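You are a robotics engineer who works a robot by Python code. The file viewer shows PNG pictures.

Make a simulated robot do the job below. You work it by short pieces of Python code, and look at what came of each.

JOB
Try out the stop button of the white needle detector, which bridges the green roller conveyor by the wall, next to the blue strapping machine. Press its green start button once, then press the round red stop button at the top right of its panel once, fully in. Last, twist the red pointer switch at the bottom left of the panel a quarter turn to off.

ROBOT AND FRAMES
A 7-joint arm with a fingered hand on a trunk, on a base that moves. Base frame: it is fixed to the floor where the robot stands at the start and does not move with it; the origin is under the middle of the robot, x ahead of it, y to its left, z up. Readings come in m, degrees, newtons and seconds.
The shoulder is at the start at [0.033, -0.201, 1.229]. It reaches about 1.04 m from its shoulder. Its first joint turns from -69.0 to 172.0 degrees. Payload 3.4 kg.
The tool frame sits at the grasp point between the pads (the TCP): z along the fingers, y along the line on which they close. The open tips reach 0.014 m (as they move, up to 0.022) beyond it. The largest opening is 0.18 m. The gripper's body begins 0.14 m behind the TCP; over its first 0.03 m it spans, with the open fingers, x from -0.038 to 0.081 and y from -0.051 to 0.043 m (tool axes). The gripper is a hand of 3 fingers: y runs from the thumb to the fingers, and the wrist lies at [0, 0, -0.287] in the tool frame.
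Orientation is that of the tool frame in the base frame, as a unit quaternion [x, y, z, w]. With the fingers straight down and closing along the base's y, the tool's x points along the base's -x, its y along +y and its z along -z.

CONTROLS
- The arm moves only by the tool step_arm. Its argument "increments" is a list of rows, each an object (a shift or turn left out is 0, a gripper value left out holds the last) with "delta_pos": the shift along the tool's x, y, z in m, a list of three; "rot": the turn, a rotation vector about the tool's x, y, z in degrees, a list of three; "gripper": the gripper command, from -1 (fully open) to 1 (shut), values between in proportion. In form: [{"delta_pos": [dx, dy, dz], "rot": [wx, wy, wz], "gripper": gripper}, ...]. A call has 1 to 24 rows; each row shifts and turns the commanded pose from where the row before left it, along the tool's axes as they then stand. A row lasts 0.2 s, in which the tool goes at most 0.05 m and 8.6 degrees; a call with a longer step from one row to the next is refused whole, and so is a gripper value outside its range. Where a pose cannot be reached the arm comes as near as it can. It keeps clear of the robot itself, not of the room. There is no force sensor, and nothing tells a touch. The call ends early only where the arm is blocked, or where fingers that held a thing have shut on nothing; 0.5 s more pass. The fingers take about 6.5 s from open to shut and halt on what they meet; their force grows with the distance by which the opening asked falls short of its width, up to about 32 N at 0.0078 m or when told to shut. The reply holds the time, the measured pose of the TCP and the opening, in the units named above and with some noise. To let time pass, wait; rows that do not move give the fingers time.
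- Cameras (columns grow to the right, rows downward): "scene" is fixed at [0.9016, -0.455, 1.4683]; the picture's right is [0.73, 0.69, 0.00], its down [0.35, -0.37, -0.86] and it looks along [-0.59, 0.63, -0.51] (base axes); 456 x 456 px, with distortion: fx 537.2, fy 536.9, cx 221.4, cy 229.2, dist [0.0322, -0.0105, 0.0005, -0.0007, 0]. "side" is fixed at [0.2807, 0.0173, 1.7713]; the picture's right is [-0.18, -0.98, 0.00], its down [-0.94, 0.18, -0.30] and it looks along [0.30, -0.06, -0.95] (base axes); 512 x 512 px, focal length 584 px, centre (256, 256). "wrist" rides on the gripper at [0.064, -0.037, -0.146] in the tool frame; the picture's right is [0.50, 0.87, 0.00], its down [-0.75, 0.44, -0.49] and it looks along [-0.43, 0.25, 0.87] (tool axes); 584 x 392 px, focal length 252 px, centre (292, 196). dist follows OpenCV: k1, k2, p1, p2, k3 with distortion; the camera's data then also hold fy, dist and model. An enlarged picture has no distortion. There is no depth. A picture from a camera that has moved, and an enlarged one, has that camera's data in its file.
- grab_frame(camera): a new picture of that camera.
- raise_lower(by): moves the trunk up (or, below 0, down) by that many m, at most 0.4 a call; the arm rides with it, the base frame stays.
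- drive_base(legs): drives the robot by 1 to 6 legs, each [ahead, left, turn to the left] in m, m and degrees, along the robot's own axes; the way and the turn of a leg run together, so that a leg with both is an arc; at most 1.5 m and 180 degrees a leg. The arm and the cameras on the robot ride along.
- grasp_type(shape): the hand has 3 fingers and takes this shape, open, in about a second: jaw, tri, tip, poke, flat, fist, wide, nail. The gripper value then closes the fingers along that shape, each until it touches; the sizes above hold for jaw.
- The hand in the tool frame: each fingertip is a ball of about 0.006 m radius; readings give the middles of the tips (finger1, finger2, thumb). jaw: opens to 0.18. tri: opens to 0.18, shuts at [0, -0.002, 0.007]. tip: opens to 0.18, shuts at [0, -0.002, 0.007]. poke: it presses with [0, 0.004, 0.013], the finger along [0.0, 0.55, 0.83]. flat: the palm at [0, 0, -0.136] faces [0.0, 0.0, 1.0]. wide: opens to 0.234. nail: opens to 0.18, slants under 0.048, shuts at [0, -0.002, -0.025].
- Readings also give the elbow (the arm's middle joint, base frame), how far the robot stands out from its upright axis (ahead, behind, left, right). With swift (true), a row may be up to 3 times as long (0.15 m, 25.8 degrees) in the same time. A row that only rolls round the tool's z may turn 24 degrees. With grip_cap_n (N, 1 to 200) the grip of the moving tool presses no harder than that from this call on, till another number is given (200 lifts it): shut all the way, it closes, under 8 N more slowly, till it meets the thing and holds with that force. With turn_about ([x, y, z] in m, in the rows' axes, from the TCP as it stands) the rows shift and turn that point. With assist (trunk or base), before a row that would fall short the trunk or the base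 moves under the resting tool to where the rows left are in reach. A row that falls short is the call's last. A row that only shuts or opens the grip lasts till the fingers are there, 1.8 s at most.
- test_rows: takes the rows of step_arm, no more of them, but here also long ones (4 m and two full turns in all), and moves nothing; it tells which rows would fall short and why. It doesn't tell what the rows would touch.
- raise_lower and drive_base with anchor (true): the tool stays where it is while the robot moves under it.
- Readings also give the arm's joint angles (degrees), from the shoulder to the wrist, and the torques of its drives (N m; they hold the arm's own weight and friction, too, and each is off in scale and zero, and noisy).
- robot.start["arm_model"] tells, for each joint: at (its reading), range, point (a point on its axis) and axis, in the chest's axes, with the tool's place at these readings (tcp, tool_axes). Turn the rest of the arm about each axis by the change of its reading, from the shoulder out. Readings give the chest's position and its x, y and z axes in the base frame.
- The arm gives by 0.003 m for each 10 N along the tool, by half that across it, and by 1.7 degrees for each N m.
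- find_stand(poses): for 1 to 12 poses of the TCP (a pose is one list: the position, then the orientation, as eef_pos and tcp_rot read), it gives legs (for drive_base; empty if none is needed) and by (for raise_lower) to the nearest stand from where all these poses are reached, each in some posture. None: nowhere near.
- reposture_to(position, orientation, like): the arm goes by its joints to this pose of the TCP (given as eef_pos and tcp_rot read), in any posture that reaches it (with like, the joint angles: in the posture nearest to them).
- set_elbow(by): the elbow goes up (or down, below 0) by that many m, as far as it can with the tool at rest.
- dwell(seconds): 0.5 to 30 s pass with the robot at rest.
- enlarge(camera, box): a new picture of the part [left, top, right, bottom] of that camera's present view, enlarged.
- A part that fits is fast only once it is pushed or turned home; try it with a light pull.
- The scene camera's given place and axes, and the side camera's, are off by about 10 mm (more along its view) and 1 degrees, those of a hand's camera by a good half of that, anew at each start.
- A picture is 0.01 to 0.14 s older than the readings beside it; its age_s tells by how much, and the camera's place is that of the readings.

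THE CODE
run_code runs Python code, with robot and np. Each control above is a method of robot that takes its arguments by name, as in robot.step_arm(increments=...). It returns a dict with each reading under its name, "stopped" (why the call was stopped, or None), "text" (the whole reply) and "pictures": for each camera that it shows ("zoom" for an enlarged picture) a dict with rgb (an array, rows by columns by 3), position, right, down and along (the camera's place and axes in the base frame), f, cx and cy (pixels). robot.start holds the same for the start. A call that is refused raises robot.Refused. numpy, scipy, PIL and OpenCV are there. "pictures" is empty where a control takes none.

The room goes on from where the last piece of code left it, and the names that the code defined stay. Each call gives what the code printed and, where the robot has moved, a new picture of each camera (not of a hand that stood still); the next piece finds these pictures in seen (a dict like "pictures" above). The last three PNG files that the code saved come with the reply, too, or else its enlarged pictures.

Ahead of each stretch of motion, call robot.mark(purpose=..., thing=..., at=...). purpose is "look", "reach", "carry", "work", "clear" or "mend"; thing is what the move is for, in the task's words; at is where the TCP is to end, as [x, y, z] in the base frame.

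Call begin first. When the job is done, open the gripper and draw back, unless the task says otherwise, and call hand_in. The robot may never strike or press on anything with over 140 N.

Request:
begin()

```text
The code runs in /workdir/runs/start0.
time: 0.0
eef_pos: [0.3913, -0.21, 1.201]
tcp_rot: [0.0, 1.0, 0.0, -0.002]
opening: 0.18
shape: jaw
fingertips: [[0.0828, 0.0479, 0.0064], [-0.083, 0.0485, 0.0067], [-0.0001, -0.0959, 0.0073]]
joint angles: [-3.2, 147.1, 17.2, 111.6, -34.5, 75.6, 116.4]
joint torques: [7.59, 5.13, 5.64, -6.0, 0.69, -0.01, -0.01]
elbow: [0.0967, -0.4027, 1.5509]
trunk travel left (down, up): [-0.336, 0.206]
robot x, y, heading: [0.0005, 0.001, -0.0]
stands out: [0.485, 0.288, 0.269, 0.49]
chest position: [0.0152, -0.0046, 1.2293]
chest axes: [[0.9989, 0.0002, -0.0466], [0.0, 1.0, 0.0042], [0.0466, -0.0042, 0.9989]]
at 0 s; pictures: scene, wrist, side
```

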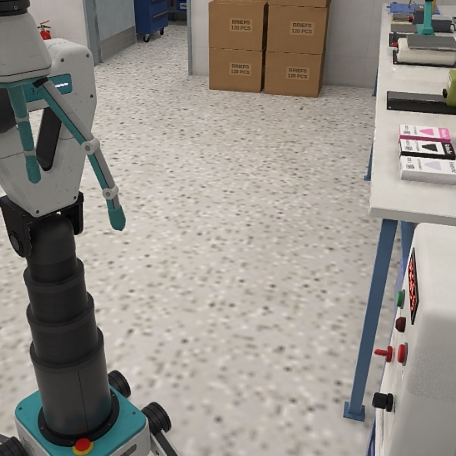

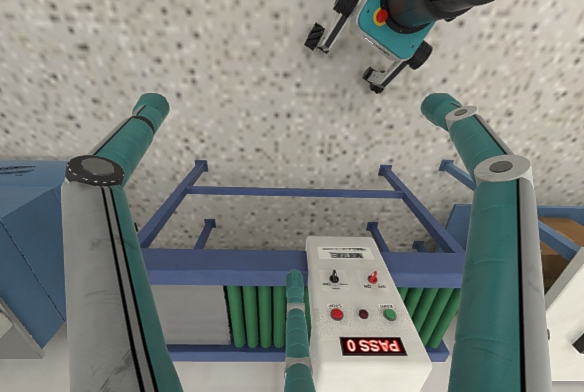

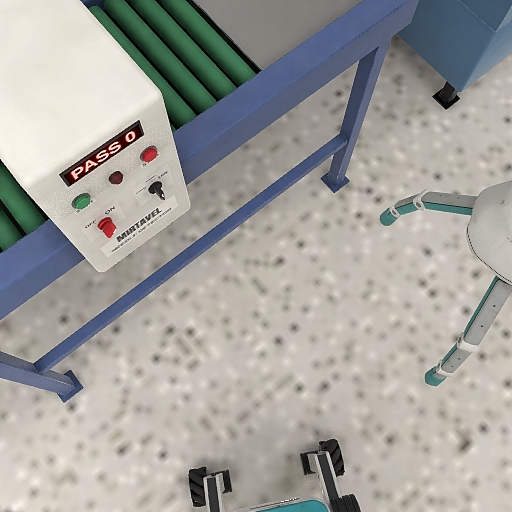

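```python
print(robot.start.keys())
print(robot.start['text'])
print(robot.start['arm_model'])
for k,p in robot.start['pictures'].items():
    print(k,{a:b for a,b in p.items() if a!='rgb'})
zs=robot.enlarge(camera='side',box=[50,110,200,260])
zw=robot.enlarge(camera='wrist',box=[300,235,430,365])
zc=robot.enlarge(camera='scene',box=[300,260,456,416])
for z in (zs,zw,zc):
    print({a:b for a,b in z['pictures']['zoom'].items() if a!='rgb'}, z['pictures']['zoom']['rgb'].shape)
```

```text
dict_keys(['stopped', 'text', 'time', 'eef_pos', 'tcp_rot', 'opening', 'shape', 'fingertips', 'joint angles', 'joint torques', 'elbow', 'trunk travel left (down, up)', 'robot x, y, heading', 'stands out', 'chest position', 'chest axes', 'pictures', 'arm_model'])
time: 0.0
eef_pos: [0.3913, -0.21, 1.201]
tcp_rot: [0.0, 1.0, 0.0, -0.002]
opening: 0.18
shape: jaw
fingertips: [[0.0828, 0.0479, 0.0064], [-0.083, 0.0485, 0.0067], [-0.0001, -0.0959, 0.0073]]
joint angles: [-3.2, 147.1, 17.2, 111.6, -34.5, 75.6, 116.4]
joint torques: [7.59, 5.13, 5.64, -6.0, 0.69, -0.01, -0.01]
elbow: [0.0967, -0.4027, 1.5509]
trunk travel left (down, up): [-0.336, 0.206]
robot x, y, heading: [0.0005, 0.001, -0.0]
stands out: [0.485, 0.288, 0.269, 0.49]
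chest position: [0.0152, -0.0046, 1.2293]
chest axes: [[0.9989, 0.0002, -0.0466], [0.0, 1.0, 0.0042], [0.0466, -0.0042, 0.9989]]
{'at': [-3.24, 147.14, 17.16, 111.64, -34.47, 75.56, 116.42], 'range': [[-66.0, 170.0], [-23.0, 147.0], [-147.0, 147.0], [2.0, 144.0], [-164.0, 164.0], [-115.0, 115.0], [-172.0, 172.0]], 'point': [[0.0176, -0.1209, 0.001], [0.0176, -0.1958, 0.0013], [0.0229, -0.2581, 0.0984], [0.0661, -0.3953, 0.3284], [0.1787, -0.3597, 0.3307], [0.3613, -0.1966, 0.278], [0.3639, -0.1969, 0.223]], 'axis': [[-0.0002, -1.0, 0.0042], [-0.9985, 0.0004, 0.0546], [0.0458, -0.5391, 0.841], [-0.2661, 0.8049, 0.5304], [0.8781, 0.4294, -0.211], [-0.4444, 0.8954, -0.0274], [0.0474, -0.0071, -0.9989]], 'slides': [False, False, False, False, False, False, False], 'tcp': [0.3749, -0.1986, -0.0089], 'tool_axes': [[-0.9989, -0.0002, -0.0474], [0.0001, 1.0, -0.0071], [0.0474, -0.0071, -0.9989]]}
scene {'position': array([ 0.9016, -0.455 ,  1.4683]), 'right': array([0.7254, 0.6883, 0.    ]), 'down': array([ 0.3486, -0.3675, -0.8622]), 'along': array([-0.5935,  0.6255, -0.5065]), 'f': 537.2, 'cx': 221.4, 'cy': 229.2, 'fy': 536.9, 'dist': array([ 0.0322, -0.0105,  0.0005, -0.0007,  0.    ]), 'model': 'radial', 'age_s': 0.08}
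wrist {'position': array([ 0.3275, -0.2452,  1.3451]), 'right': array([-4.996e-01,  8.662e-01,  7.000e-04]), 'down': array([0.7544, 0.4348, 0.4917]), 'along': array([ 0.4257,  0.2462, -0.8707]), 'f': 252.0, 'cx': 292.0, 'cy': 196.0, 'age_s': 0.035}
side {'position': array([0.2807, 0.0173, 1.7713]), 'right': array([-0.1843, -0.9829,  0.    ]), 'down': array([-0.9361,  0.1755, -0.3048]), 'along': array([ 0.2996, -0.0562, -0.9524]), 'f': 583.8, 'cx': 256.0, 'cy': 256.0, 'age_s': 0.043}
{'position': array([0.2807, 0.0173, 1.7713]), 'right': array([-0.1843, -0.9829,  0.    ]), 'down': array([-0.9361,  0.1755, -0.3048]), 'along': array([ 0.2996, -0.0562, -0.9524]), 'f': 1992.7, 'cx': 703.1, 'cy': 498.3, 'age_s': 0.043} (512, 512, 3)
{'position': array([ 0.3275, -0.2452,  1.3451]), 'right': array([-4.996e-01,  8.662e-01,  7.000e-04]), 'down': array([0.7544, 0.4348, 0.4917]), 'along': array([ 0.4257,  0.2462, -0.8707]), 'f': 759.9, 'cx': 71.9, 'cy': -117.6, 'age_s': 0.035} (392, 584, 3)
{'position': array([ 0.9016, -0.455 ,  1.4683]), 'right': array([0.7254, 0.6883, 0.    ]), 'down': array([ 0.3486, -0.3675, -0.8622]), 'along': array([-0.5935,  0.6255, -0.5065]), 'f': 1575.4, 'cx': -229.2, 'cy': -89.8, 'age_s': 0.08} (456, 456, 3)
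at 0 s; pictures: 002_zoom.png, 003_zoom.png, 004_zoom.png
```

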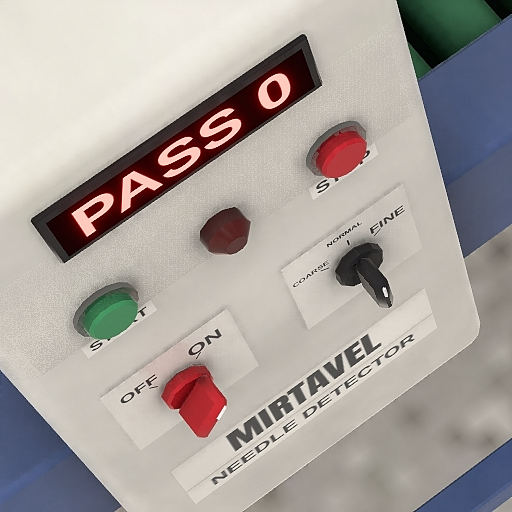

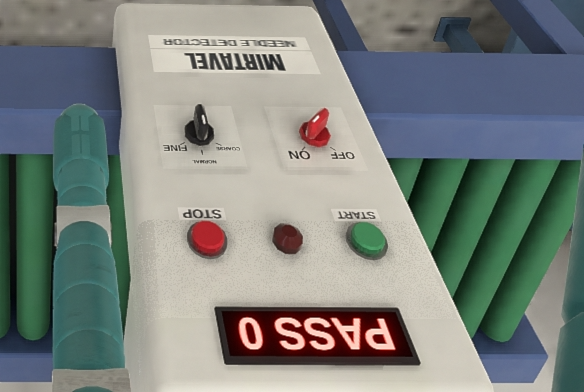

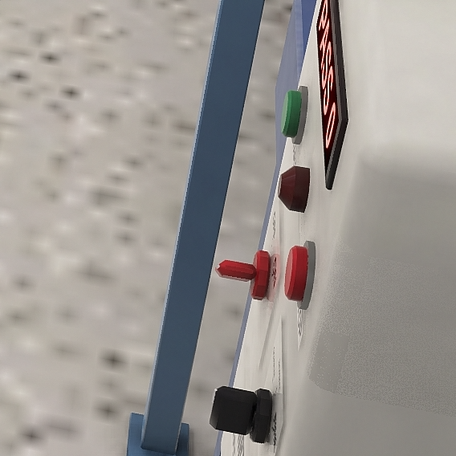

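```python
from PIL import Image
import cv2
ZS=zs['pictures']['zoom'];ZW=zw['pictures']['zoom'];ZC=zc['pictures']['zoom']
def ray(p,u,v):
    d=np.array(p['along'])+np.array(p['right'])*(u-p['cx'])/p['f']+np.array(p['down'])*(v-p['cy'])/p.get('fy',p['f'])
    return np.array(p['position']),d/np.linalg.norm(d)
def tri(obs):
    A=np.zeros((3,3));b=np.zeros(3);R=[ray(*o) for o in obs]
    for o,d in R:
        M=np.eye(3)-np.outer(d,d);A+=M;b+=M@o
    x=np.linalg.solve(A,b)
    return x,[float(np.linalg.norm((np.eye(3)-np.outer(d,d))@(x-o))) for o,d in R]
def proj(p,x):
    d=np.array(x)-p['position'];z=d@p['along']
    return np.array([p['cx']+p['f']*(d@p['right'])/z,p['cy']+p.get('fy',p['f'])*(d@p['down'])/z])
np.set_printoptions(precision=4,suppress=True)
pts={'green':((111,318),(368,236),(289,113)),
'stop':((342,157),(208,236),(293,273)),
'lamp':((226,238),(288,234),(280,188)),
'redtip':((212,420),(318,117),(218,269)),
'blacktip':((385,296),(200,112),(213,410))}
for k,(a,b,c) in pts.items():
    print(k,tri([(ZS,*a),(ZW,*b),(ZC,*c)]),tri([(ZS,*a),(ZW,*b)])[0],tri([(ZS,*a),(ZC,*c)])[0],tri([(ZW,*b),(ZC,*c)])[0])
z1=robot.enlarge(camera='side',box=[65,180,145,260])['pictures']['zoom']
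z2=robot.enlarge(camera='wrist',box=[335,260,415,325])['pictures']['zoom']
z3=robot.enlarge(camera='scene',box=[360,320,436,396])['pictures']['zoom']
```

```text
green (array([0.6558, 0.2008, 0.9759]), [0.005748396604824993, 0.005153453415610808, 0.009861048759935816]) [0.6595 0.2057 0.977 ] [0.6547 0.2027 0.9702] [0.654  0.1921 0.9798]
stop (array([0.7134, 0.0935, 0.9778]), [0.0050049930604749255, 0.005805151587647963, 0.009971725200918035]) [0.7152 0.0972 0.9813] [0.7128 0.0943 0.9716] [0.7115 0.0875 0.9808]
lamp (array([0.6823, 0.1459, 0.9769]), [0.00786030702161579, 0.005597140067695221, 0.012293174520158372]) [0.6884 0.1527 0.9763] [0.6811 0.1477 0.9707] [0.6793 0.136  0.9814]
redtip (array([0.644 , 0.1813, 0.8752]), [0.006621718553352134, 0.007090342850983395, 0.01113349605905167]) [0.648  0.1868 0.8756] [0.6416 0.184  0.8668] [0.643  0.1702 0.8825]
blacktip (array([0.6919, 0.0918, 0.8743]), [0.006259520999017982, 0.005684603588628343, 0.010314668744690092]) [0.6963 0.097  0.8739] [0.6904 0.0933 0.8674] [0.6901 0.0838 0.8799]
at 0 s; pictures: 005_zoom.png, 006_zoom.png, 007_zoom.png
```

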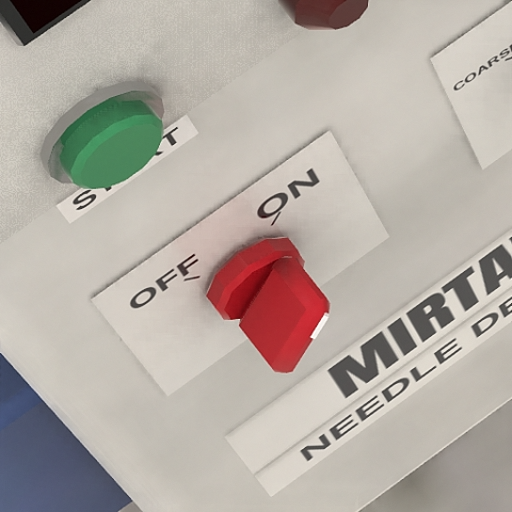

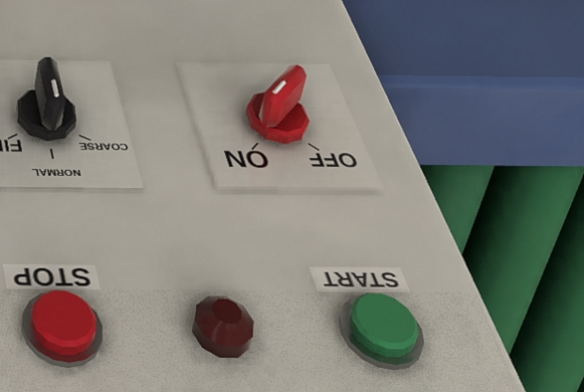

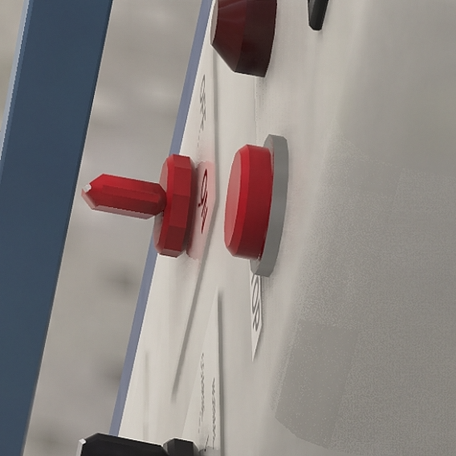

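```python
from scipy.spatial.transform import Rotation as Rot
cor={'dTL':((31,219),(420,364)),'dTR':((304,34),(224,364)),'dBR':((323,85),(215,307)),'dBL':((61,264),(398,308)),
'rTL':((100,389),(376,171)),'rTR':((227,308),(279,170)),'rBR':((258,365),(264,106)),'rBL':((139,449),(349,107)),
'bTL':((280,270),(247,169)),'bTR':((402,184),(153,167)),'bBR':((421,248),(154,105)),'bBL':((307,329),(233,105)),
'nTL':((172,470),(321,74)),'nTR':((425,290),(153,72)),'nBR':((437,328),(148,35)),'nBL':((195,504),(305,37))}
P={}
for k,(a,b) in cor.items():
    P[k],e=tri([(ZS,*a),(ZW,*b)]);print(k,P[k],np.round(e,4))
X=np.array([P[k] for k in P if k[0]!='d']);c=X.mean(0);u,s,vt=np.linalg.svd(X-c);print(c,vt[2],s, np.degrees(np.arctan(vt[2][1]/vt[2][0])))
# horizontal line headings per camera
def head(p,a,b):
    _,d1=ray(p,*a);_,d2=ray(p,*b);n=np.cross(d1,d2);h=np.cross(n,[0,0,1]);return np.degrees(np.arctan(-h[0]/h[1]))
for a,b in (('dTL','dTR'),('dBL','dBR'),('rTL','bTR'),('rBL','bBR'),('nTL','nTR'),('nBL','nBR')):
    print(a,b,head(ZS,cor[a][0],cor[b][0]),head(ZW,cor[a][1],cor[b][1]))
for k in ('scene','wrist','side'):
    im=robot.start['pictures'][k]['rgb'];Image.fromarray(im).resize((im.shape[1]*2,im.shape[0]*2),Image.LANCZOS).save(f'{k}0.png')
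```

```text
dTL [0.6625 0.2112 1.0675] [0.0003 0.0003]
dTR [0.7221 0.0965 1.0704] [0.0003 0.0003]
dBR [0.7201 0.0957 1.0338] [0.0007 0.0007]
dBL [0.6615 0.2109 1.03  ] [0.0014 0.0014]
rTL [0.6501 0.2292 0.9172] [0.0018 0.0018]
rTR [0.689  0.167  0.9094] [0.0041 0.0041]
rBR [0.6868 0.1677 0.8402] [0.0031 0.0031]
rBL [0.6484 0.2305 0.8456] [0.0004 0.0004]
bTL [0.7007 0.1403 0.9123] [0.0024 0.0024]
bTR [0.7403 0.0766 0.9062] [0.0052 0.0052]
bBR [0.7333 0.0778 0.8437] [0.0029 0.0029]
bBL [0.7    0.1413 0.8416] [0.0021 0.0021]
nTL [0.6564 0.2255 0.7962] [0.0033 0.0033]
nTR [0.7313 0.0815 0.8003] [0.0043 0.0043]
nBR [0.7322 0.0821 0.7459] [0.0042 0.0042]
nBL [0.6575 0.2271 0.7395] [0.0045 0.0045]
[0.6938 0.1539 0.8415] [0.8775 0.4796 0.0023] [0.2414 0.2071 0.0073] 28.65786320051236
dTL dTR 28.272937645891545 29.900279248758668
dBL dBR 28.188212600483986 29.384536374254147
rTL bTR 27.244271401302402 28.433012261060263
rBL bBR 28.278540385849304 29.125990762529902
nTL nTR 28.009198517725256 29.026208753431153
nBL nBR 28.421518929832946 28.995973827735718
at 0 s; pictures: scene0.png, wrist0.png, side0.png
```

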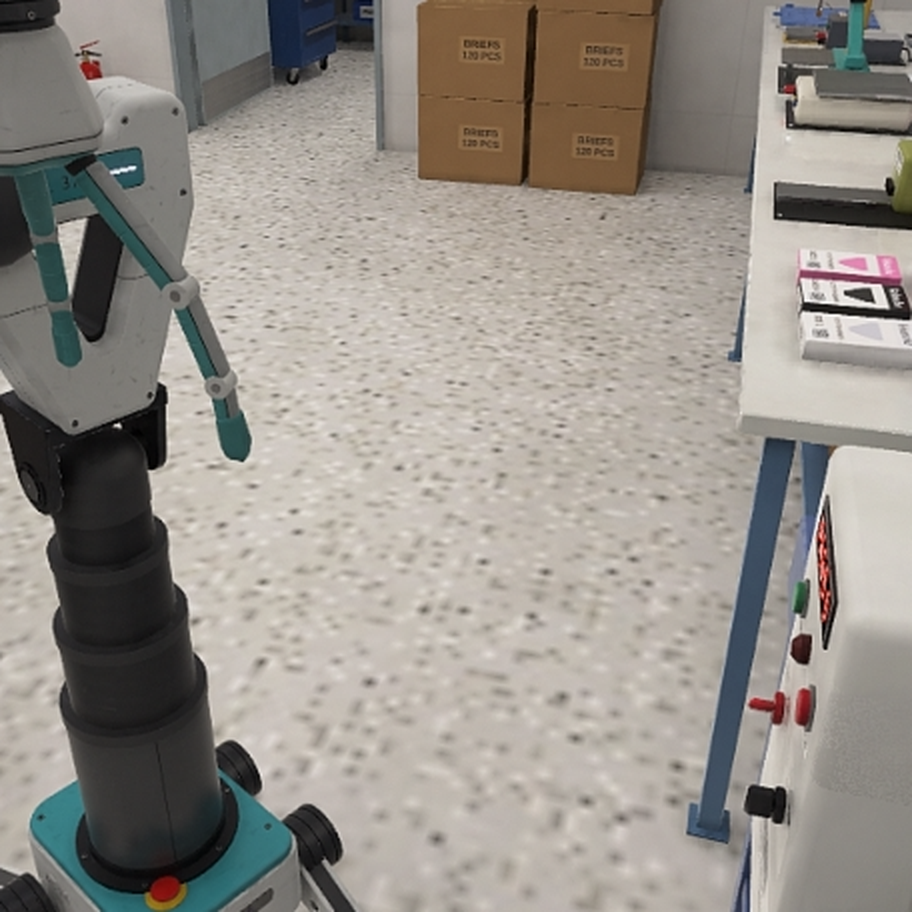

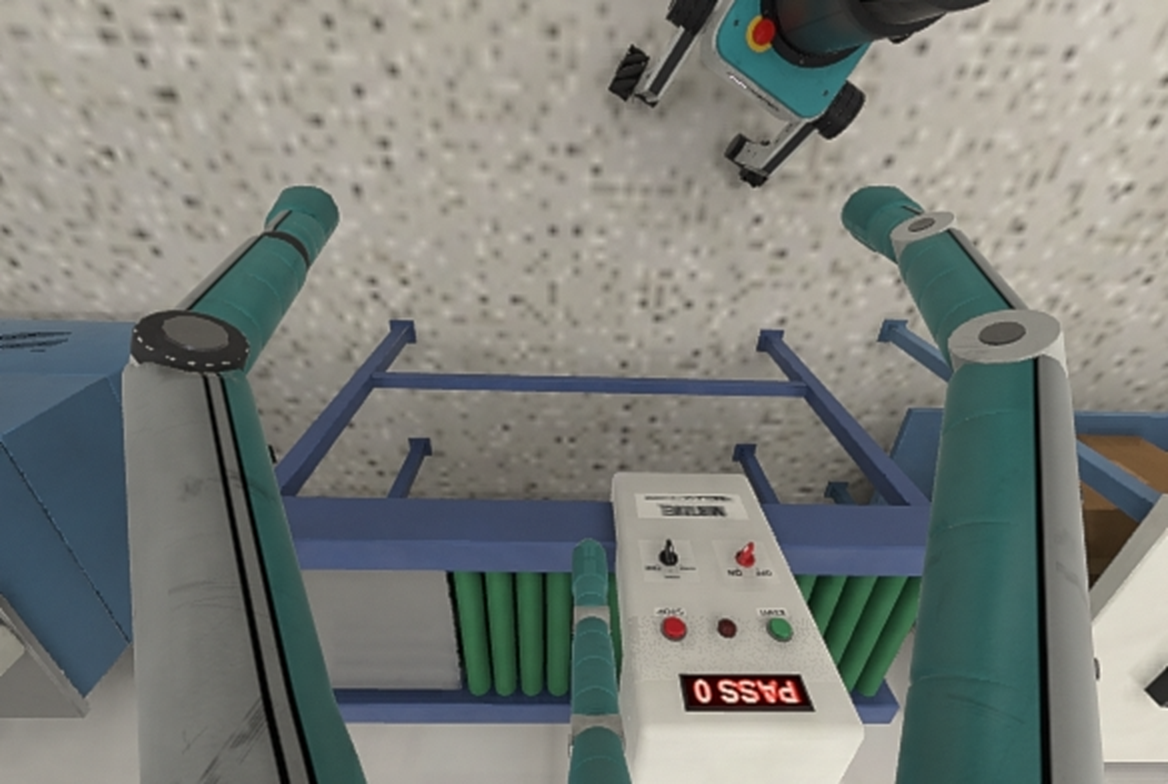

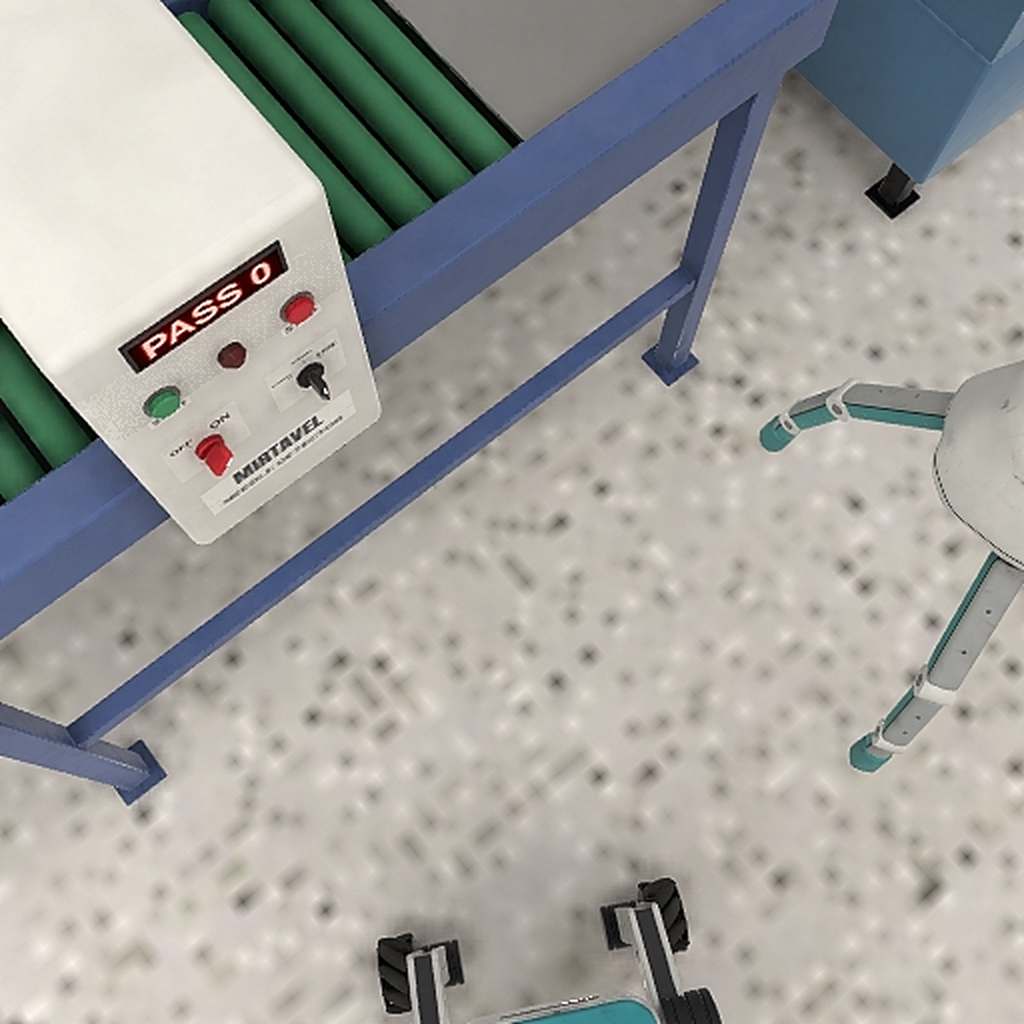

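```python
th=np.radians(28.7)
N=np.array([np.cos(th),np.sin(th),0]);Rr=np.array([np.sin(th),-np.cos(th),0]);U=np.array([0,0,1.])
def Rtool(phi):
    return Rot.from_matrix(np.c_[-U,-Rr,N])*Rot.from_euler('z',phi,degrees=True)
G=np.array([0.658,0.203,0.977]);S=np.array([0.715,0.096,0.979]);K=np.array([0.647,0.185,0.876])
def rows_between(p0,R0,p1,R1,n=None,step=0.04,ang=8.0,grip=None):
    p0=np.array(p0);p1=np.array(p1);rv=(R0.inv()*R1).as_rotvec()
    if n is None: n=max(1,int(np.ceil(max(np.linalg.norm(p1-p0)/step,np.degrees(np.linalg.norm(rv))/ang))))
    out=[];R=R0
    for i in range(n):
        r={'delta_pos':R.inv().apply((p1-p0)/n).tolist(),'rot':np.degrees(rv/n).tolist()}
        if grip is not None:r['gripper']=grip
        out.append(r);R=R*Rot.from_rotvec(rv/n)
    return out
p0=np.array(robot.start['eef_pos']);R0=Rot.from_quat(robot.start['tcp_rot'])
for ph,pk in ((0,45),(45,45),(-45,45),(-90,-135),(-135,-135)):
    W=[(p0,R0),(G-0.08*N,Rtool(ph)),(G,Rtool(ph)),(S-0.05*N,Rtool(ph)),(S,Rtool(ph)),(K-0.06*N,Rtool(pk)),(K+0.01*N,Rtool(pk)),(K+0.01*N,Rtool(pk-90)),(K-0.1*N,Rtool(pk-90))]
    rows=[]
    for a,b in zip(W[:-1],W[1:]): rows+=rows_between(*a,*b,n=1)
    r=robot.test_rows(increments=rows);print(ph,pk,r['text'])
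```

```text
0 45 would fall short: row 1, 2, 3, 4, 5, 6, 7, 8 (row 1: joint 1, 7 at its end (1 is at the shoulder); short by 0.245 m and 48.0 degrees; another posture of the arm reaches the last pose; with assist the robot looks for a place from which the rows are in reach)
fingertips at the last pose, as now bent (base frame): [[0.578, 0.121, 0.785], [0.522, 0.224, 0.902], [0.599, 0.084, 0.945]]
45 45 would fall short: row 1, 2, 3, 4, 5, 6, 7, 8 (row 1: joint 2, 7 at its end (1 is at the shoulder); short by 0.272 m and 52.0 degrees; another posture of the arm reaches the last pose; with assist the robot looks for a place from which the rows are in reach)
fingertips at the last pose, as now bent (base frame): [[0.578, 0.121, 0.785], [0.522, 0.224, 0.902], [0.599, 0.084, 0.945]]
-45 45 would fall short: row 1, 2, 3, 4, 5, 6, 7, 8 (row 1: joint 1, 2 at its end (1 is at the shoulder); short by 0.231 m and 53.0 degrees; another posture of the arm reaches the last pose; with assist the robot looks for a place from which the rows are in reach)
fingertips at the last pose, as now bent (base frame): [[0.578, 0.121, 0.785], [0.522, 0.224, 0.902], [0.599, 0.084, 0.945]]
-90 -135 would fall short: row 1, 2, 3, 4, 5, 6, 7, 8 (row 1: joint 2 at its end (1 is at the shoulder); short by 0.308 m and 89.0 degrees; another posture of the arm reaches the last pose; with assist the robot looks for a place from which the rows are in reach)
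fingertips at the last pose, as now bent (base frame): [[0.554, 0.165, 0.97], [0.611, 0.062, 0.853], [0.534, 0.203, 0.809]]
-135 -135 would fall short: row 1, 2, 3, 4, 5, 6, 7, 8 (row 1: joint 2 at its end (1 is at the shoulder); short by 0.361 m and 127.0 degrees; another posture of the arm reaches the last pose; with assist the robot looks for a place from which the rows are in reach)
fingertips at the last pose, as now bent (base frame): [[0.554, 0.165, 0.97], [0.611, 0.062, 0.853], [0.534, 0.203, 0.809]]
at 0 s; pictures: scene, wrist, side
```

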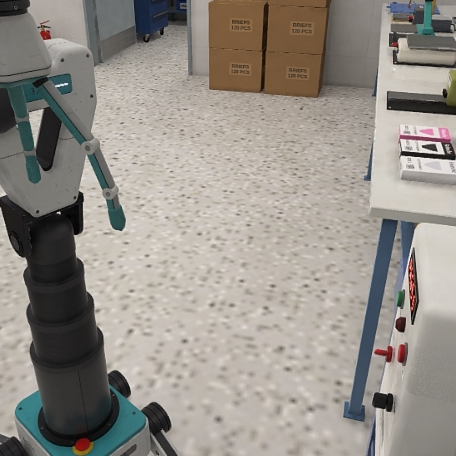

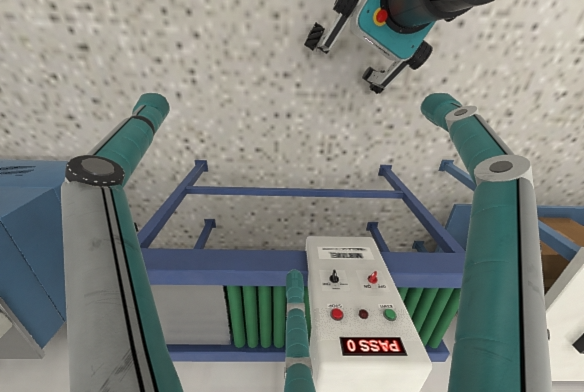

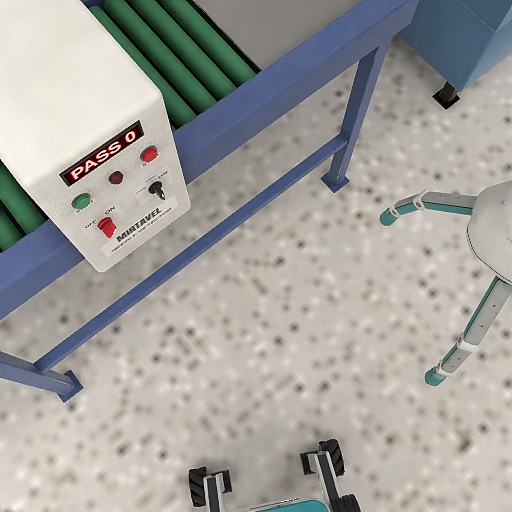

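```python
from scipy.optimize import least_squares
AM=robot.start['arm_model'];q0=np.array(AM['at']);rng_=np.array(AM['range'])
CP=np.array(robot.start['chest position']);CA=np.array(robot.start['chest axes']).T
def rodr(a,t):
    K_=np.array([[0,-a[2],a[1]],[a[2],0,-a[0]],[-a[1],a[0],0]]);return np.eye(3)+np.sin(t)*K_+(1-np.cos(t))*K_@K_
AX=[np.array(a)/np.linalg.norm(a) for a in AM['axis']];PT=[np.array(a) for a in AM['point']]
def fk(q,cp=None,ca=None,full=False):
    cp=CP if cp is None else cp;ca=CA if ca is None else ca
    R=np.eye(3);t=np.zeros(3);pts=[];axs=[]
    for i in range(7):
        pts.append(cp+ca@(R@PT[i]+t));axs.append(ca@R@AX[i])
        Ri=rodr(AX[i],np.radians(q[i]-q0[i]));ti=PT[i]-Ri@PT[i]
        t=R@ti+t;R=R@Ri
    p=cp+ca@(R@np.array(AM['tcp'])+t);Rt=ca@R@np.array(AM['tool_axes']).T
    return (p,Rt,np.array(pts),np.array(axs)) if full else (p,Rt)
print(fk(q0,full=True))
def ik(p,R,qs,w=0.0,cp=None):
    Rm=R.as_matrix()
    def f(q):
        a,b=fk(q,cp);return np.r_[(a-p)*10,Rot.from_matrix(Rm.T@b).as_rotvec()*3,w*np.radians(q-qs)]
    r=least_squares(f,np.clip(qs,rng_[:,0]+.01,rng_[:,1]-.01),bounds=(rng_[:,0],rng_[:,1]),max_nfev=80)
    return r.x,np.linalg.norm(r.fun[:6])
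rs=np.random.RandomState(0)
sol=[]
for i in range(60):
    q,e=ik(G-0.08*N,Rtool(0),rs.uniform(rng_[:,0],rng_[:,1]))
    if e<1e-3: sol.append(q)
for q in sorted(sol,key=lambda q:(q[5]>0,q[1])): print(np.round(q),fk(q,full=True)[2][3])
```

```text
(array([ 0.3893, -0.2031,  1.2021]), array([[-1.    , -0.0002,  0.0008],
       [-0.0002,  1.    , -0.0029],
       [-0.0008, -0.0029, -1.    ]]), array([[ 0.0328, -0.1255,  1.229 ],
       [ 0.0328, -0.2004,  1.229 ],
       [ 0.0427, -0.2631,  1.3254],
       [ 0.0965, -0.4013,  1.5526],
       [ 0.2091, -0.3657,  1.5498],
       [ 0.3891, -0.2023,  1.4893],
       [ 0.3891, -0.2024,  1.4343]]), array([[-0.    , -1.    ,  0.    ],
       [-0.9949, -0.    ,  0.1011],
       [ 0.0849, -0.5426,  0.8357],
       [-0.2411,  0.8026,  0.5456],
       [ 0.8673,  0.4305, -0.2499],
       [-0.4452,  0.8954, -0.0029],
       [ 0.0008, -0.0029, -1.    ]]))
[ -6. -18. -35. 113. -12. -25. -99.] [ 0.0043 -0.0671  0.8676]
[ -4. -14. -37. 112. -19. -24. -87.] [ 0.0159 -0.091   0.859 ]
[ -3. -11. -38. 111. -24. -24. -80.] [ 0.0238 -0.1057  0.8547]
[ -2. -11. -39. 111. -25. -24. -79.] [ 0.0259 -0.1094  0.8537]
[ -1.  -8. -40. 110. -29. -24. -72.] [ 0.0351 -0.1249  0.8502]
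[  1.  -6. -41. 109. -33. -24. -66.] [ 0.0435 -0.1381  0.848 ]
[  1.  -5. -42. 109. -34. -24. -63.] [ 0.0482 -0.1451  0.847 ]
[  4.  -1. -45. 108. -40. -26. -52.] [ 0.0671 -0.1715  0.8454]
[  5.  -1. -45. 108. -41. -26. -51.] [ 0.0687 -0.1735  0.8454]
[  5.  -0. -45. 108. -41. -26. -51.] [ 0.0697 -0.1749  0.8454]
[  6.   1. -46. 108. -42. -26. -48.] [ 0.0752 -0.1819  0.8455]
[  6.   1. -46. 108. -43. -27. -47.] [ 0.077  -0.1841  0.8456]
[  7.   2. -47. 108. -44. -27. -45.] [ 0.0818 -0.1899  0.846 ]
[  7.   3. -48. 107. -44. -27. -43.] [ 0.0859 -0.1948  0.8465]
[  8.   3. -48. 107. -45. -28. -42.] [ 0.0894 -0.1989  0.8469]
[ 10.   5. -50. 107. -47. -29. -38.] [ 0.1    -0.2108  0.8488]
[ 20.  14. -61. 106. -52. -37. -20.] [ 0.1605 -0.2668  0.8706]
[ 20.  14. -61. 106. -52. -37. -20.] [ 0.161  -0.2673  0.8709]
[ 32.  20. -74. 106. -52. -46.  -7.] [ 0.2208 -0.3054  0.9083]
[ 41.  23. -84. 107. -50. -53.   2.] [ 0.265  -0.323   0.9457]
[  63.   24. -108.  107.  -45.  -67.   19.] [ 0.3454 -0.3262  1.0401]
[ 45.  24. -88. 107. -50. -55.   5.] [ 0.2794 -0.3266  0.9599]
[ 47.  24. -90. 107. -49. -57.   7.] [ 0.2872 -0.3281  0.9679]
[  59.   24. -104.  107.  -46.  -64.   16.] [ 0.3313 -0.3291  1.0204]
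[  -8.  -23.  -14.  108. -139.   26.   26.] [-0.0017 -0.0439  0.8776]
[  -8.  -23.  -14.  108. -139.   26.   26.] [-0.0016 -0.0441  0.8775]
[  -7.  -20.  -15.  108. -143.   25.   33.] [ 0.0055 -0.0636  0.8688]
[  -0.   -7.  -22.  112. -163.   24.   67.] [ 0.0441 -0.142   0.8474]
[ 20.  15. -45. 119. 159.  39. 130.] [ 0.1663 -0.28    0.8754]
[ 22.  17. -48. 120. 158.  40. 134.] [ 0.177  -0.2878  0.8815]
[ 23.  17. -49. 120. 157.  41. 135.] [ 0.1826 -0.2916  0.8849]
[ 24.  18. -51. 120. 156.  42. 138.] [ 0.1903 -0.2967  0.8897]
[  75.   21. -105.  121.  153.   75. -171.] [ 0.3841 -0.3097  1.1115]
[  75.   21. -104.  121.  153.   75. -171.] [ 0.3825 -0.3113  1.1081]
[  74.   21. -104.  121.  153.   74. -172.] [ 0.3813 -0.3124  1.1057]
[ 40.  24. -67. 121. 151.  53. 156.] [ 0.2615 -0.33    0.946 ]
at 0 s; pictures: none, as the robot has not moved
```

```python
for ph in (0,45):
  for seed in ([10,5,-50,107,-47,-29,-38],[20,14,-61,106,-52,-37,-20],[32,20,-74,106,-52,-46,-7],[45,24,-88,107,-50,-55,5]):
    qs=np.array(seed,float);qs[6]+=ph
    pe=G-0.11*N
    q,e=ik(pe,Rtool(ph),qs,w=0.01)
    tr=np.array([fk(q0+(q-q0)*t)[0] for t in np.linspace(0,1,21)])
    d=(pe-p0)/np.linalg.norm(pe-p0);dev=np.linalg.norm((tr-p0)-np.outer((tr-p0)@d,d),axis=1)
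    print(ph,np.round(q),round(e,4),'dev',dev.max().round(3),'minz',tr[:,2].min().round(3),'max depth',((tr-G)@N).max().round(3))
    if seed[0]==20: print(tr[::2])
    qq=q
    for p,R in [(G,Rtool(ph)),(S-0.05*N,Rtool(ph)),(S,Rtool(ph)),(K-0.06*N,Rtool(45)),(K+0.01*N,Rtool(45)),(K+0.01*N,Rtool(-45)),(K-0.12*N,Rtool(-45))]:
        qq,e=ik(p,R,qq,w=0.01)
        if seed[0]==20 and ph==45: print('   ',np.round(qq),round(e,4),fk(qq,full=True)[2][3])
poses=[list(p)+list(R.as_quat()) for p,R in [(G-0.11*N,Rtool(45)),(G,Rtool(45)),(S-0.05*N,Rtool(45)),(S,Rtool(45)),(K-0.06*N,Rtool(45)),(K+0.01*N,Rtool(45)),(K+0.01*N,Rtool(-45)),(K-0.12*N,Rtool(-45))]]
print(robot.find_stand(poses=[[float(v) for v in p] for p in poses])['text'])
```

```text
0 [  6.   8. -51. 112. -48. -30. -38.] 0.0 dev 0.219 minz 0.927 max depth -0.11
0 [ 17.  17. -61. 111. -53. -38. -20.] 0.0 dev 0.241 minz 0.93 max depth -0.11
[[ 0.3893 -0.2031  1.2021]
 [ 0.4411 -0.2295  1.1831]
 [ 0.488  -0.2536  1.1563]
 [ 0.5286 -0.2693  1.1196]
 [ 0.5622 -0.2697  1.0743]
 [ 0.5883 -0.249   1.0251]
 [ 0.6061 -0.204   0.9792]
 [ 0.6142 -0.1354  0.9452]
 [ 0.6109 -0.0478  0.9305]
 [ 0.5939  0.0508  0.9405]
 [ 0.5615  0.1502  0.977 ]]
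0 [ 29.  23. -74. 111. -53. -48.  -7.] 0.0 dev 0.259 minz 0.939 max depth -0.11
0 [ 43.  26. -89. 111. -51. -57.   4.] 0.0 dev 0.274 minz 0.95 max depth -0.108
45 [  6.   8. -51. 112. -48. -30.   7.] 0.0 dev 0.219 minz 0.927 max depth -0.11
45 [ 17.  17. -61. 111. -53. -38.  25.] 0.0 dev 0.241 minz 0.931 max depth -0.11
[[ 0.3893 -0.2031  1.2021]
 [ 0.4411 -0.2295  1.1831]
 [ 0.488  -0.2536  1.1563]
 [ 0.5286 -0.2693  1.1196]
 [ 0.5622 -0.2697  1.0743]
 [ 0.5883 -0.249   1.0251]
 [ 0.6061 -0.204   0.9793]
 [ 0.6142 -0.1353  0.9452]
 [ 0.6109 -0.0478  0.9305]
 [ 0.5939  0.0508  0.9405]
 [ 0.5615  0.1502  0.977 ]]
    [ 27.   7. -59.  93. -51. -33.  28.] 0.0 [ 0.2082 -0.219   0.8854]
    [ 25.  24. -54. 103. -44. -26.  30.] 0.0 [ 0.1899 -0.3304  0.901 ]
    [ 30.  18. -53.  94. -44. -24.  30.] 0.0 [ 0.221  -0.2962  0.9056]
    [ 19.  17. -61.  91. -77. -30.  55.] 0.0001 [ 0.1531 -0.2843  0.8717]
    [ 26.  10. -61.  79. -78. -27.  60.] 0.0 [ 0.2    -0.2411  0.8832]
    [ 36.  15. -76.  80. -70. -37. -24.] 0.0002 [ 0.2492 -0.2676  0.9162]
    [ 26.  27. -79. 100. -72. -45. -30.] 0.0 [ 0.1812 -0.3495  0.905 ]
45 [ 29.  23. -74. 111. -53. -48.  38.] 0.0 dev 0.259 minz 0.939 max depth -0.11
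45 [ 43.  26. -89. 111. -51. -57.  49.] 0.0 dev 0.274 minz 0.95 max depth -0.108
legs: []
by: 0.0
at 0 s; pictures: scene, wrist, side
```

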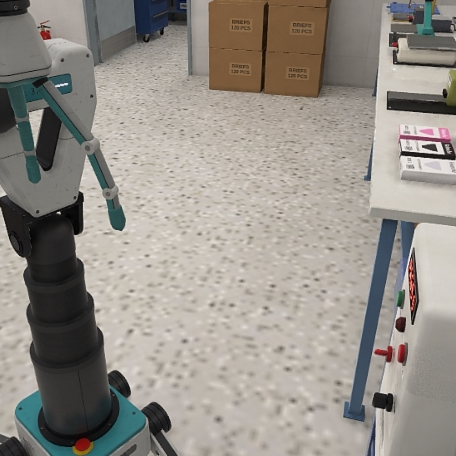

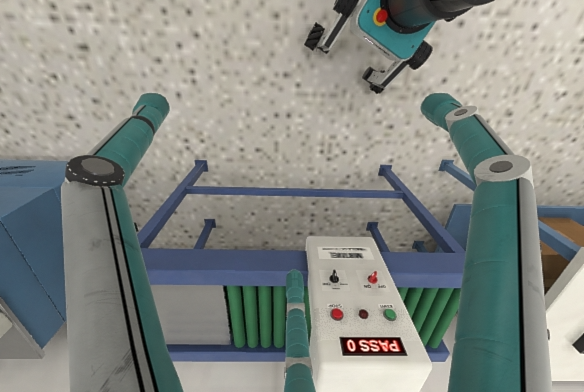

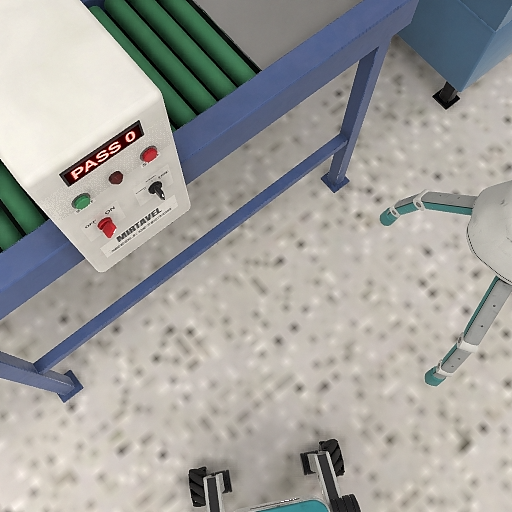

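```python
for off in ((0.11,0,0),(0.12,0.03,0),(0.12,0.05,0.0),(0.12,0.03,0.03),(0.10,0.03,0.02)):
  for seed in ([2,-3,-43,108,-37,-25,-58],[6,2,-46,108,-43,-27,-47],[10,8,-50,107,-47,-29,-38],[20,17,-61,106,-52,-37,-20]):
    qs=np.array(seed,float);qs[6]+=45
    pe=G-off[0]*N+off[1]*Rr+off[2]*U
    q,e=ik(pe,Rtool(45),qs,w=0.01)
    tr=np.array([fk(q0+(q-q0)*t)[0] for t in np.linspace(0,1,21)])
    d=(pe-p0)/np.linalg.norm(pe-p0);dev=np.linalg.norm((tr-p0)-np.outer((tr-p0)@d,d),axis=1)
    print(off,np.round(q),round(e,4),'dev',dev.max().round(3),'sink',(pe[2]-tr[:,2].min()).round(3),'max depth',((tr-G)@N).max().round(3),fk(q,full=True)[2][3])
```

```text
(0.11, 0, 0) [ -1.  -1. -44. 113. -38. -25. -13.] 0.0 dev 0.199 sink 0.047 max depth -0.11 [ 0.0314 -0.1717  0.8438]
(0.11, 0, 0) [  2.   4. -47. 112. -44. -27.  -2.] 0.0 dev 0.209 sink 0.049 max depth -0.11 [ 0.0542 -0.2011  0.8433]
(0.11, 0, 0) [  6.   8. -51. 112. -48. -30.   8.] 0.0 dev 0.219 sink 0.05 max depth -0.11 [ 0.0791 -0.2291  0.8466]
(0.11, 0, 0) [ 17.  17. -62. 111. -53. -39.  25.] 0.0 dev 0.241 sink 0.046 max depth -0.11 [ 0.1432 -0.2857  0.8689]
(0.12, 0.03, 0) [ -0.   4. -43. 116. -34. -25. -13.] 0.0 dev 0.179 sink 0.031 max depth -0.12 [ 0.0374 -0.2032  0.8428]
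(0.12, 0.03, 0) [  3.   8. -46. 115. -41. -27.  -2.] 0.0 dev 0.188 sink 0.033 max depth -0.12 [ 0.0579 -0.2312  0.8448]
(0.12, 0.03, 0) [  6.  12. -49. 114. -45. -29.   8.] 0.0 dev 0.198 sink 0.034 max depth -0.12 [ 0.08   -0.2578  0.85  ]
(0.12, 0.03, 0) [ 17.  21. -60. 113. -52. -37.  26.] 0.0 dev 0.222 sink 0.034 max depth -0.12 [ 0.1391 -0.3136  0.8753]
(0.12, 0.05, 0.0) [  1.   6. -42. 116. -32. -25. -12.] 0.0 dev 0.17 sink 0.021 max depth -0.12 [ 0.0464 -0.2208  0.8435]
(0.12, 0.05, 0.0) [  4.  10. -45. 115. -38. -26.  -1.] 0.0 dev 0.179 sink 0.024 max depth -0.12 [ 0.0653 -0.2479  0.8471]
(0.12, 0.05, 0.0) [  7.  14. -48. 114. -43. -28.   9.] 0.0 dev 0.189 sink 0.026 max depth -0.12 [ 0.0855 -0.2732  0.8534]
(0.12, 0.05, 0.0) [ 17.  23. -58. 113. -51. -35.  27.] 0.0 dev 0.213 sink 0.027 max depth -0.12 [ 0.1402 -0.3277  0.8805]
(0.12, 0.03, 0.03) [  3.   4. -44. 119. -32. -31. -14.] 0.0 dev 0.174 sink 0.032 max depth -0.12 [ 0.0562 -0.2074  0.8435]
(0.12, 0.03, 0.03) [  6.   9. -48. 119. -37. -33.  -4.] 0.0 dev 0.182 sink 0.032 max depth -0.12 [ 0.079  -0.2373  0.8473]
(0.12, 0.03, 0.03) [ 10.  13. -52. 118. -41. -35.   5.] 0.0 dev 0.19 sink 0.032 max depth -0.12 [ 0.102  -0.2638  0.8543]
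(0.12, 0.03, 0.03) [ 20.  22. -61. 117. -46. -41.  22.] 0.0 dev 0.21 sink 0.03 max depth -0.12 [ 0.1574 -0.3154  0.882 ]
(0.1, 0.03, 0.02) [  4.   3. -44. 115. -32. -29. -13.] 0.0 dev 0.187 sink 0.033 max depth -0.1 [ 0.0664 -0.1965  0.8442]
(0.1, 0.03, 0.02) [  8.   7. -47. 114. -37. -31.  -3.] 0.0 dev 0.195 sink 0.033 max depth -0.1 [ 0.0881 -0.2256  0.8476]
(0.1, 0.03, 0.02) [ 11.  11. -51. 114. -41. -33.   6.] 0.0 dev 0.204 sink 0.033 max depth -0.1 [ 0.1103 -0.2518  0.8541]
(0.1, 0.03, 0.02) [ 21.  20. -61. 113. -47. -39.  24.] 0.0 dev 0.224 sink 0.031 max depth -0.1 [ 0.1646 -0.3037  0.8809]
at 0 s; pictures: none, as the robot has not moved
```

```python
pe=G-0.12*N+0.045*Rr+0.02*U
q,e=ik(pe,Rtool(45),np.array([10,8,-50,107,-47,-29,7.]),w=0.01);print(q,e)
robot.mark(purpose='reach',thing='green start button',at=[float(v) for v in G-0.013*N])
r=robot.grasp_type(shape='poke');print(r['text'])
r=robot.reposture_to(position=pe.tolist(),orientation=Rtool(45).as_quat().tolist(),like=q.tolist());print(r['text'])
```

```text
[  9.4651  14.7574 -49.934  117.0543 -40.6708 -32.52     6.7041] 2.278675730327772e-05
time: 1.6
eef_pos: [0.3912, -0.2099, 1.2009]
tcp_rot: [0.0, 1.0, 0.0, -0.002]
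opening: 0.0
shape: poke
fingertips: [[0.0134, 0.0076, -0.0451], [-0.013, 0.0074, -0.0441], [-0.0004, 0.0069, 0.0073]]
joint angles: [-3.3, 147.1, 17.2, 111.6, -34.4, 75.6, 116.4]
joint torques: [7.22, 4.88, 6.13, -5.93, 0.69, -0.08, -0.01]
elbow: [0.0967, -0.4027, 1.5509]
trunk travel left (down, up): [-0.336, 0.206]
robot x, y, heading: [0.0005, 0.001, -0.0]
stands out: [0.478, 0.288, 0.269, 0.491]
chest position: [0.0152, -0.0046, 1.2293]
chest axes: [[0.9989, 0.0002, -0.0466], [0.0, 1.0, 0.0042], [0.0466, -0.0042, 0.9989]]
time: 7.1
eef_pos: [0.575, 0.1041, 0.9949]
tcp_rot: [0.102, 0.699, 0.426, 0.565]
opening: 0.0
shape: poke
fingertips: [[0.0121, 0.0084, -0.0461], [-0.0147, 0.0085, -0.0456], [0.0003, -0.0002, 0.0079]]
joint angles: [70.8, 31.3, -116.1, 116.5, -44.6, -69.9, 69.0]
joint torques: [12.3, 0.49, 9.04, 4.21, -0.37, -0.41, -0.05]
elbow: [0.3478, -0.3748, 1.0874]
trunk travel left (down, up): [-0.336, 0.206]
robot x, y, heading: [0.0005, 0.001, -0.0]
stands out: [0.593, 0.288, 0.269, 0.458]
chest position: [0.0173, -0.0041, 1.2284]
chest axes: [[0.9989, 0.0002, -0.0474], [0.0, 1.0, 0.0032], [0.0474, -0.0032, 0.9989]]
at 7 s; pictures: scene, wrist, side
```

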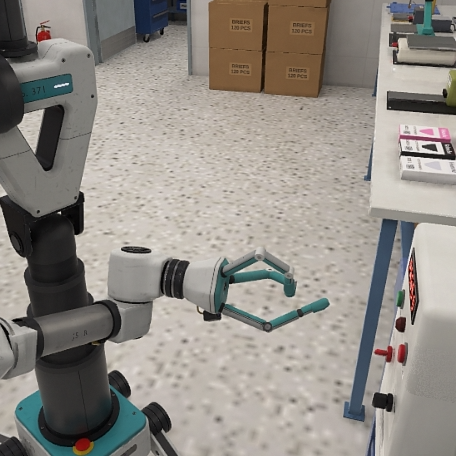

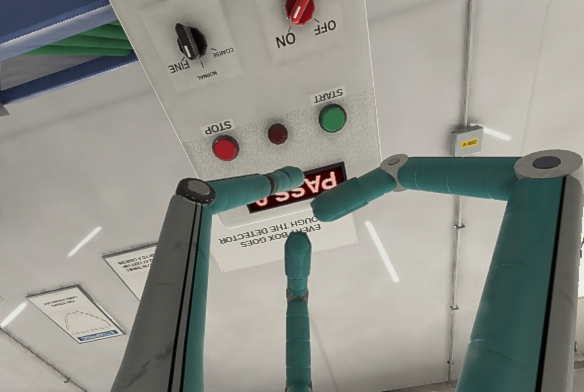

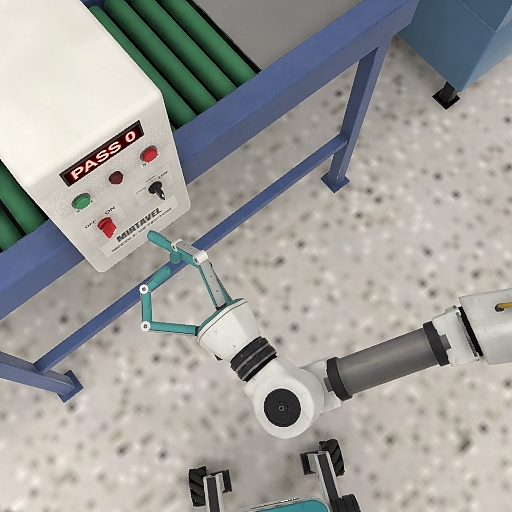

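```python
r1=r
W1=seen['wrist'];print({a:b for a,b in W1.items() if a!='rgb'})
ZW1=robot.enlarge(camera='wrist',box=[130,0,390,175])['pictures']['zoom']
ZW1b=robot.enlarge(camera='wrist',box=[195,85,365,200])['pictures']['zoom']
ZS1=robot.enlarge(camera='side',box=[60,140,190,270])['pictures']['zoom']
ZC1=robot.enlarge(camera='scene',box=[296,250,426,380])['pictures']['zoom']
def tipw(r,i=2): return np.array(r['eef_pos'])+Rot.from_quat(r['tcp_rot']).apply(r['fingertips'][i])
def show(p,name,pts=(),s=2,circ=()):
    im=cv2.resize(np.ascontiguousarray(p['rgb']),None,fx=s,fy=s,interpolation=cv2.INTER_CUBIC)
    for x in pts:
        u=proj(p,x)*s
        cv2.drawMarker(im,(int(round(u[0])),int(round(u[1]))),(255,255,0),cv2.MARKER_CROSS,12,1)
    for x,rad in circ:
        u=proj(p,x)*s;z=(x-p['position'])@p['along']
        cv2.circle(im,(int(round(u[0])),int(round(u[1]))),int(round(rad*p['f']/z*s)),(255,255,0),1)
    Image.fromarray(im).save(name)
T1=tipw(r1);print(T1)
show(ZW1,'a.png',[G,S,K]);show(ZW1b,'b.png',[G,S,K,T1],circ=[(T1,.006)])
show(ZS1,'c1.png',[G,S,K,T1],circ=[(T1,.006)]);show(ZC1,'c2.png',[G,S,K,T1],circ=[(T1,.006)])
a=Image.open('c1.png');b=Image.open('c2.png');c=Image.new('RGB',(a.width+b.width,a.height));c.paste(a,(0,0));c.paste(b,(a.width,0))
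import os;os.remove('c1.png');os.remove('c2.png');c.save('c.png')
```

```text
{'position': array([0.4383, 0.0513, 0.9234]), 'right': array([-0.4654,  0.8446,  0.2647]), 'down': array([-0.3199, -0.4394,  0.8394]), 'along': array([0.8253, 0.3059, 0.4747]), 'f': 252.0, 'cx': 292.0, 'cy': 196.0, 'age_s': 0.025}
[0.5819 0.108  0.9946]
at 7 s; pictures: a.png, b.png, c.png
```

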